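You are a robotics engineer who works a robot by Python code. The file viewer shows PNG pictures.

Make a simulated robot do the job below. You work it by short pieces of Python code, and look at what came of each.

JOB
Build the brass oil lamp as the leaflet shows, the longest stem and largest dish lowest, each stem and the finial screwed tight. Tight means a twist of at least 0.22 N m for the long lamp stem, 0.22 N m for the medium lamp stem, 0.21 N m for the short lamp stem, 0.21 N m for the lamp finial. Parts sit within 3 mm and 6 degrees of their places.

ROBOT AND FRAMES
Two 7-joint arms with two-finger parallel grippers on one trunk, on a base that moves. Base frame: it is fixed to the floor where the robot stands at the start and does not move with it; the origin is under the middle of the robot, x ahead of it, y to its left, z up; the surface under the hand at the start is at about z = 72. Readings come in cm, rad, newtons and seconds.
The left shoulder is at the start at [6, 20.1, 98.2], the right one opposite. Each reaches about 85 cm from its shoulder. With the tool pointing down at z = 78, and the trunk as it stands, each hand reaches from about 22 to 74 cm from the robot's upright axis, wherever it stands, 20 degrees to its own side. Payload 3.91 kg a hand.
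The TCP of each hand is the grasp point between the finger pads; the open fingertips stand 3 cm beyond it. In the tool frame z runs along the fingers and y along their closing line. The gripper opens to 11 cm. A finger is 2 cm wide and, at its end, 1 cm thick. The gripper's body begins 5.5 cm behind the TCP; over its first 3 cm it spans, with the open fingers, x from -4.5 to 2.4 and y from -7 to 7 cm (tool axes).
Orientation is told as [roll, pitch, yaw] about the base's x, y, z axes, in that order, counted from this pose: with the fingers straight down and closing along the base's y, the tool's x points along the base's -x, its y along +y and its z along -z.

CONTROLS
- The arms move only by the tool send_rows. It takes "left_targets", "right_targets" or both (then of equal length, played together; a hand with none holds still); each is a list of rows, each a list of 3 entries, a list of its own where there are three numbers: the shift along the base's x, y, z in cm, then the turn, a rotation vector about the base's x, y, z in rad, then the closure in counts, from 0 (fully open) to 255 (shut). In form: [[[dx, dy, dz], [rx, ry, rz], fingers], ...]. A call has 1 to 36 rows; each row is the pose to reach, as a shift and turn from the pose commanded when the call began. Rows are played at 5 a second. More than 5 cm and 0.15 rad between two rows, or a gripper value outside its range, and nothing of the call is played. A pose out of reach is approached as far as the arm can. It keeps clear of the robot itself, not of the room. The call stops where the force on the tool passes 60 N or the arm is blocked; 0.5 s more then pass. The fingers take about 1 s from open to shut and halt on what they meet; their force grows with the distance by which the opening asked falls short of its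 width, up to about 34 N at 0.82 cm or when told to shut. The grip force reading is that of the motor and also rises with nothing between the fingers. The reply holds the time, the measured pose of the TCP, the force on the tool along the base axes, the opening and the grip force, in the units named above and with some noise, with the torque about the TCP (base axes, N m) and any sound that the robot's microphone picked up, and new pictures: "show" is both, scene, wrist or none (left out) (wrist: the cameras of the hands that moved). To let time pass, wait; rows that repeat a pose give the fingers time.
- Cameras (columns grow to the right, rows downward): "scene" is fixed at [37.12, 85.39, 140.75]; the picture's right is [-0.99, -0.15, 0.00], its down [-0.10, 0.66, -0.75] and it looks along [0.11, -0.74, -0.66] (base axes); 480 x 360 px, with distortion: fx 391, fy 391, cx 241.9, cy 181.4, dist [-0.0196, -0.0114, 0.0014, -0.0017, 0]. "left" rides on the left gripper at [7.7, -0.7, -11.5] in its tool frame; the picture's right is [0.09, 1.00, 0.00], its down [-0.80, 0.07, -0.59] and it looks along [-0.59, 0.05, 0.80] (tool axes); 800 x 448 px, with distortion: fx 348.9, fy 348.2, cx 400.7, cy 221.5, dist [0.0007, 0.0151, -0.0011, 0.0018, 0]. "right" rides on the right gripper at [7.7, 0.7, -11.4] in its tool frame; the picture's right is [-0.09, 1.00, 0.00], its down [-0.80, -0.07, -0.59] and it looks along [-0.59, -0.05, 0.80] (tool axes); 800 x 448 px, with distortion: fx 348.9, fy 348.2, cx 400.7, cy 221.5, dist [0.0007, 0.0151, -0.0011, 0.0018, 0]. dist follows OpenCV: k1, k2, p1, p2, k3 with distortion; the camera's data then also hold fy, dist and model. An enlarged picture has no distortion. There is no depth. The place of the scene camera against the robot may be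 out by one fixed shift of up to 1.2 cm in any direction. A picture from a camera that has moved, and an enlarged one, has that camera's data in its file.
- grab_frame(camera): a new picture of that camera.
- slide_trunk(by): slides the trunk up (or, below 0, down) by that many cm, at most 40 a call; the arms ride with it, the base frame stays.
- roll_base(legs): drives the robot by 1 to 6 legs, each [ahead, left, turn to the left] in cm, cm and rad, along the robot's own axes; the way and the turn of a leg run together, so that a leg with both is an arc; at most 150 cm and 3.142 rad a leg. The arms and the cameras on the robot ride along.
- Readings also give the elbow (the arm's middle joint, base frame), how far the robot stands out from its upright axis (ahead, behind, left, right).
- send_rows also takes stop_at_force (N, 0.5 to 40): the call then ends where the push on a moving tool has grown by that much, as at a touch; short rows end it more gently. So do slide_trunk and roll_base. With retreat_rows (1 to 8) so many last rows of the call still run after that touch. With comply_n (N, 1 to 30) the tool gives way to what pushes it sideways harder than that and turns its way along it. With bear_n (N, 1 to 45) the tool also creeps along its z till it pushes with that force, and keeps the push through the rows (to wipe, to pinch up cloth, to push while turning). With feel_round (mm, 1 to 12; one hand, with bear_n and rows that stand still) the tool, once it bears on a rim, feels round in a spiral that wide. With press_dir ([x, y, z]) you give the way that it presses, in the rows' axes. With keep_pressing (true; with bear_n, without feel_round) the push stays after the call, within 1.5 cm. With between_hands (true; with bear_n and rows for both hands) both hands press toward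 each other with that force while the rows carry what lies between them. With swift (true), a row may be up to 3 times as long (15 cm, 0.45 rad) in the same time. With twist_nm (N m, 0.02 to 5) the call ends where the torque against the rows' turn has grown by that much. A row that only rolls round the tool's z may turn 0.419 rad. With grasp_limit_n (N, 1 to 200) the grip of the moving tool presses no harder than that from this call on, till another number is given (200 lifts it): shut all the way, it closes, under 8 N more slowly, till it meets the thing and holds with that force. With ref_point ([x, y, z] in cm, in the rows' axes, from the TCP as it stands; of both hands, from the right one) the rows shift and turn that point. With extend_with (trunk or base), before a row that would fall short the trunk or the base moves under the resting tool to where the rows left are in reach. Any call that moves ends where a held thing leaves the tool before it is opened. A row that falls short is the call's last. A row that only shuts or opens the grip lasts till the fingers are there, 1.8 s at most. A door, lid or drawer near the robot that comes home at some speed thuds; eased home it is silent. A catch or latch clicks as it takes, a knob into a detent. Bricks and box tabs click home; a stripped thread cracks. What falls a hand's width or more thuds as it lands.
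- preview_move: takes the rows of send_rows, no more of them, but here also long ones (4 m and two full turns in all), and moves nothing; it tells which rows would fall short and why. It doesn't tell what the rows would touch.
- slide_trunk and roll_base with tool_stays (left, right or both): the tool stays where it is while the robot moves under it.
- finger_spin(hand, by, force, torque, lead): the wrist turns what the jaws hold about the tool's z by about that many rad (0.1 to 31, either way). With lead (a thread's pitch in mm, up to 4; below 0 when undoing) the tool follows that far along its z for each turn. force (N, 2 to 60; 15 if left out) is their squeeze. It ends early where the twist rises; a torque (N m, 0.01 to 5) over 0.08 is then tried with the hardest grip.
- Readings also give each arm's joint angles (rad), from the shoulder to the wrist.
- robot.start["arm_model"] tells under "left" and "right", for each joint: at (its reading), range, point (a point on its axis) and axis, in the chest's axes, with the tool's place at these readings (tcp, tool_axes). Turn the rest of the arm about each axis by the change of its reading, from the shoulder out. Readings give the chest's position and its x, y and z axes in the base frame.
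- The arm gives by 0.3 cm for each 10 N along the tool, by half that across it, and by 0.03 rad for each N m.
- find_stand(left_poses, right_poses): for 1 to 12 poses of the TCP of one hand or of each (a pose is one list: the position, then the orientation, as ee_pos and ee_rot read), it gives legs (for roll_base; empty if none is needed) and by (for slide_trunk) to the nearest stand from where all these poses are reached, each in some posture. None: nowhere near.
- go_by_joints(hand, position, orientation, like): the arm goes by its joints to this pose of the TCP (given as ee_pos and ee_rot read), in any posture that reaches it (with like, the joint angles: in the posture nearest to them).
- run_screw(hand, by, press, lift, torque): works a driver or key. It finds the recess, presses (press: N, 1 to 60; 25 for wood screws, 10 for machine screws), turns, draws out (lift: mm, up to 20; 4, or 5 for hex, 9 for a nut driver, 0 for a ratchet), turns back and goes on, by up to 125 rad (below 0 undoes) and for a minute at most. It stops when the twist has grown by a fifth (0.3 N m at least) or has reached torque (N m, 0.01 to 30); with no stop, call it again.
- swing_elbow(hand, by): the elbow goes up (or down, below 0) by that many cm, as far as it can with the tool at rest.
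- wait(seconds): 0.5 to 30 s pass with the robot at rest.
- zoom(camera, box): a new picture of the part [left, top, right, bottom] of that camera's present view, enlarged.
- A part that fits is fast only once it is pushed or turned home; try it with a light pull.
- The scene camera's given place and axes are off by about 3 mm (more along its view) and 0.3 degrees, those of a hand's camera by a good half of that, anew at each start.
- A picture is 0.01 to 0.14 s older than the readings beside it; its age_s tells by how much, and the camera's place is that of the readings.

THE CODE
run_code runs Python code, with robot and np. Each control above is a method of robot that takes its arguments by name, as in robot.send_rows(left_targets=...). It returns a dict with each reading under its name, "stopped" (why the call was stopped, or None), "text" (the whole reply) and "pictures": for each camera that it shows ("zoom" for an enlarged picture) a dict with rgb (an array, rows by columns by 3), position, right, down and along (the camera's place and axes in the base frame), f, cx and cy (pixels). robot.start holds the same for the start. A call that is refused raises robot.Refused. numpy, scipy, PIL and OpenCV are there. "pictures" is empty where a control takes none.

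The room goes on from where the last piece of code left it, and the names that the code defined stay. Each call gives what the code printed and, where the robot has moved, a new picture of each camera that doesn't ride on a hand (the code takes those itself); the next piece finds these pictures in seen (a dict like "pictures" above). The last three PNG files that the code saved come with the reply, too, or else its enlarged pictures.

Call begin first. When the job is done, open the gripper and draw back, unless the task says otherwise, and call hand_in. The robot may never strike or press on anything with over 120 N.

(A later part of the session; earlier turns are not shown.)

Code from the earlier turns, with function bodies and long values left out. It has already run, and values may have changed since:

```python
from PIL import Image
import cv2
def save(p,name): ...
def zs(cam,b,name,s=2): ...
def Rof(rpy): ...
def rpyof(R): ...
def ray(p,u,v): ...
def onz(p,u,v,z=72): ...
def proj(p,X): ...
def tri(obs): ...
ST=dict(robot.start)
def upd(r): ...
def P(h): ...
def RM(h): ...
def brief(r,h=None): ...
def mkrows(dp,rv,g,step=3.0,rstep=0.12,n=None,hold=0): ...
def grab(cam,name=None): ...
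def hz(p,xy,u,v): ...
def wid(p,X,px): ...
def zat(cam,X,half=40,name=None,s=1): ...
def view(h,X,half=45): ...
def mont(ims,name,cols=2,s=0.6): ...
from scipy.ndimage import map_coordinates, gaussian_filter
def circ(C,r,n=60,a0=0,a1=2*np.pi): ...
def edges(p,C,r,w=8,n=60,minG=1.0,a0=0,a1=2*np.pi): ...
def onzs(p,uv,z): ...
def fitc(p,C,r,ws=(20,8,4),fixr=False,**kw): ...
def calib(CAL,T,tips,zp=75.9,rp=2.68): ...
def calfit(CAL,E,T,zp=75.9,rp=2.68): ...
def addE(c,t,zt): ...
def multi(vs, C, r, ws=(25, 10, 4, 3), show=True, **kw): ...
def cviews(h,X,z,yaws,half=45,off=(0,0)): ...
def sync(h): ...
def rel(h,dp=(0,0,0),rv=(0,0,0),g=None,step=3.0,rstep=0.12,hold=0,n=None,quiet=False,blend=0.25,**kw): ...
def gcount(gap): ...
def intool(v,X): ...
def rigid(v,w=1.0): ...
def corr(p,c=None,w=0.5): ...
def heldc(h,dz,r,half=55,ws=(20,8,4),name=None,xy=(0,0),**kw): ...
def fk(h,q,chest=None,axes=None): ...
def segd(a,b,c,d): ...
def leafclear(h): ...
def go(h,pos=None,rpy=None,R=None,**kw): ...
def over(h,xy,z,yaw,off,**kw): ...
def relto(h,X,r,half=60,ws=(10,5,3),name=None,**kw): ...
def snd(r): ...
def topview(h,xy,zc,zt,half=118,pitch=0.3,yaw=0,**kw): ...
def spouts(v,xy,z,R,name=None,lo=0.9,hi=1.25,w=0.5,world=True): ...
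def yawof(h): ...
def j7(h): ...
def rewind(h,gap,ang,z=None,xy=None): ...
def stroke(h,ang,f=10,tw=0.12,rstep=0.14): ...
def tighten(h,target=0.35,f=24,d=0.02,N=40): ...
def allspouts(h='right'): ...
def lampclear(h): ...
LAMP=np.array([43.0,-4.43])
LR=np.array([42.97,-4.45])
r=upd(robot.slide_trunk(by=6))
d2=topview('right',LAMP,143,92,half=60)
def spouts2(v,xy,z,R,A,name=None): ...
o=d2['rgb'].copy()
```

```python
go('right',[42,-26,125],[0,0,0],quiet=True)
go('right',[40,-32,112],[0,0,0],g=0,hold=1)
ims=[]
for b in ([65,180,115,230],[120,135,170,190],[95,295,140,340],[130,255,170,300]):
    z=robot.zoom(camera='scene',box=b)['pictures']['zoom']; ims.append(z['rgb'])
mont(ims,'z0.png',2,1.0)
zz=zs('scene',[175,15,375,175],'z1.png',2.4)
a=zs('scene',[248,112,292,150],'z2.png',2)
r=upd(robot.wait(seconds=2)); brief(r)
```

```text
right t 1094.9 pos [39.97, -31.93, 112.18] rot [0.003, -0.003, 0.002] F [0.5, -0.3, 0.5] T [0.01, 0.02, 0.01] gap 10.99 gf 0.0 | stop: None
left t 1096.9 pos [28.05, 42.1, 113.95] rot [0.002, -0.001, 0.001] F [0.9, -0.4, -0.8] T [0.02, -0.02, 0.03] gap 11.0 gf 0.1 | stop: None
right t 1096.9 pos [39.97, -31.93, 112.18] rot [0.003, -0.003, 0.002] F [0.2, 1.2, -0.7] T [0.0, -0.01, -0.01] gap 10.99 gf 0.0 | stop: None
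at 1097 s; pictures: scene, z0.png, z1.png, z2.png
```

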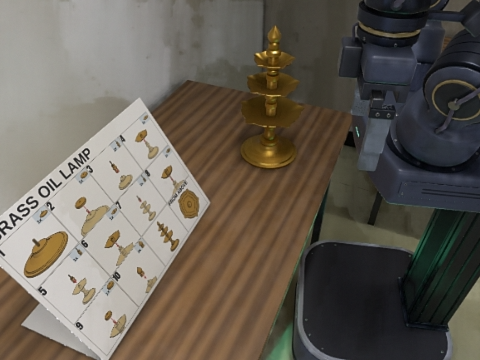

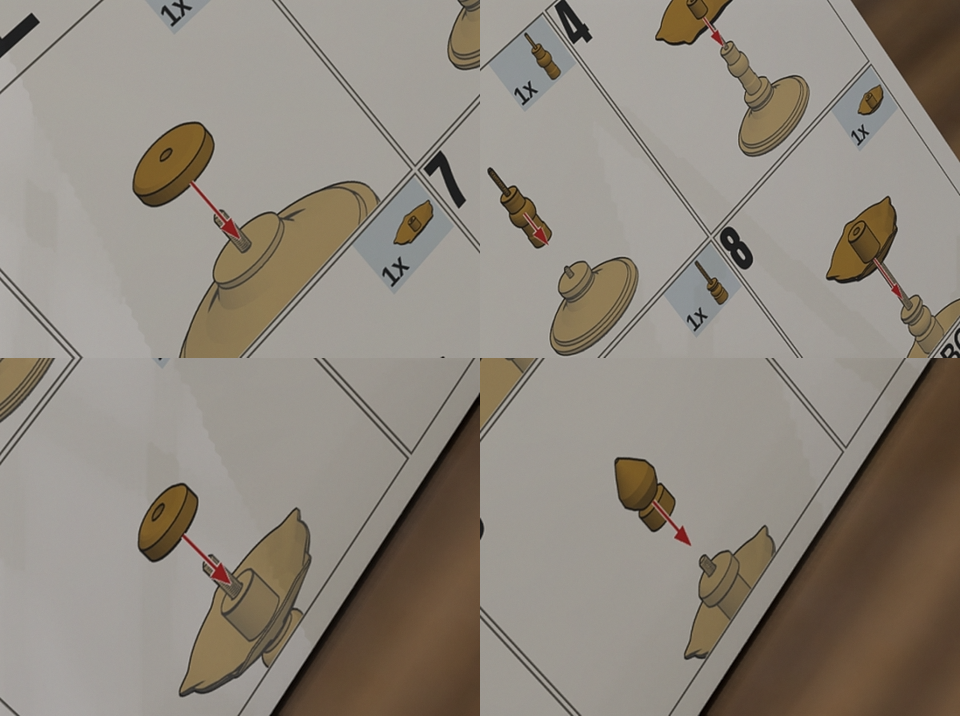

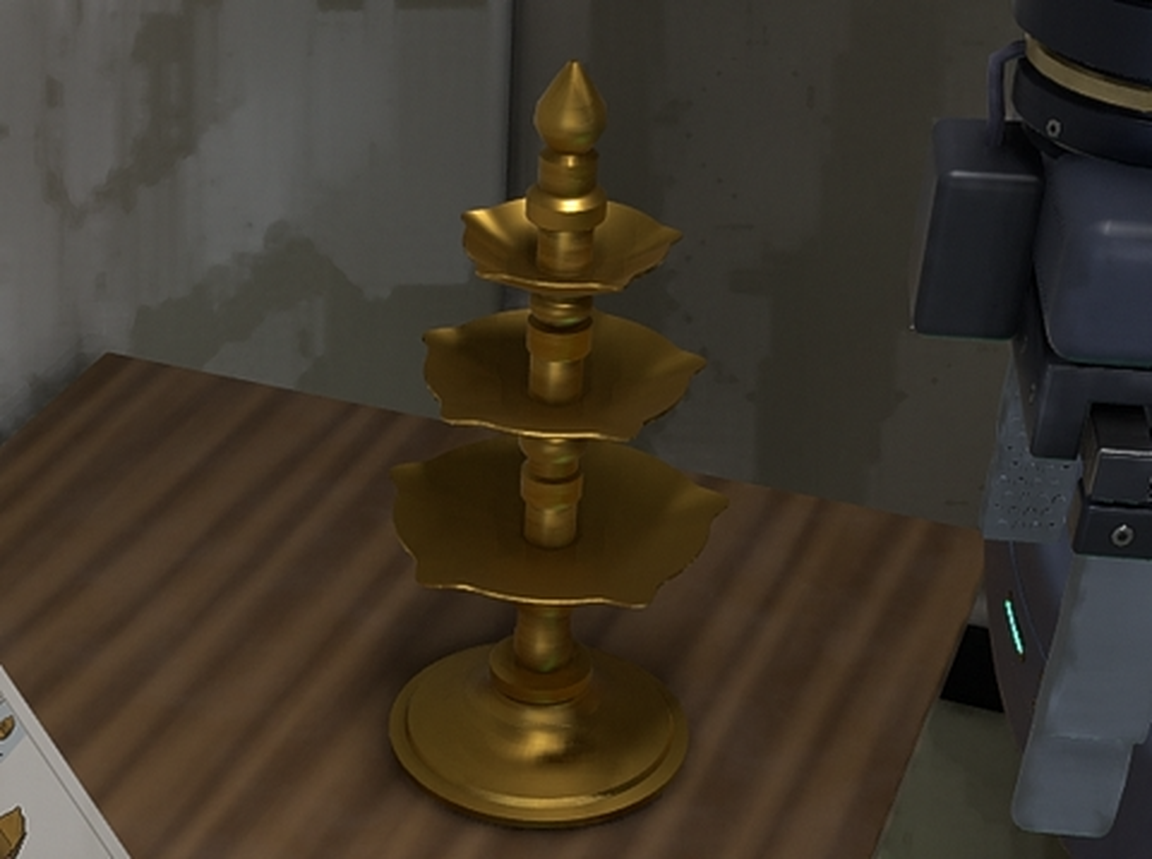

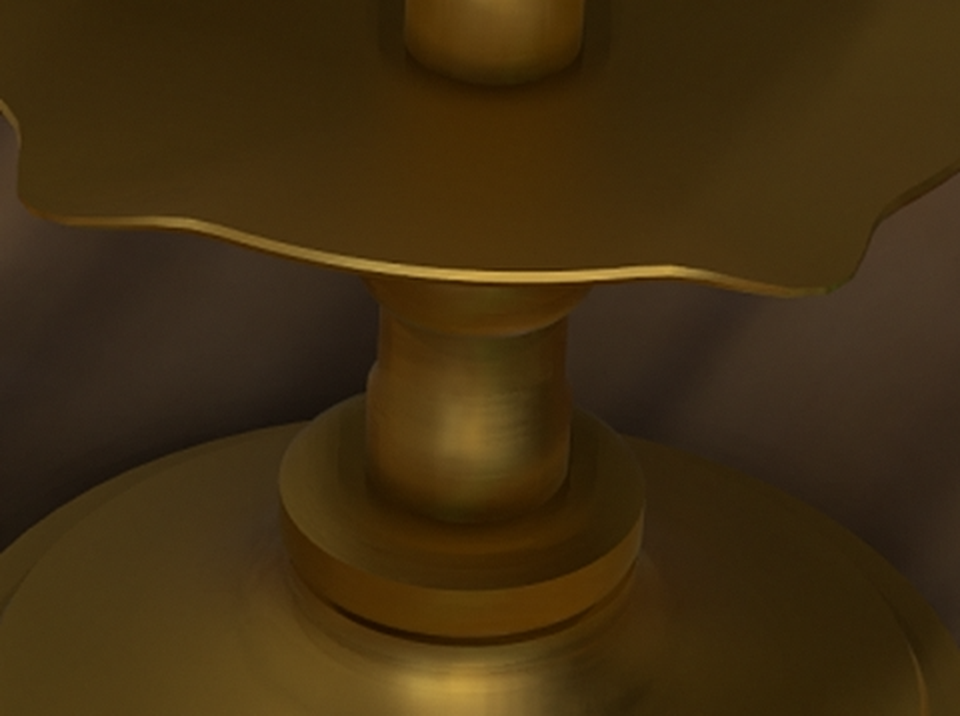

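Request:
hand_in()

```text
Handed in.
```

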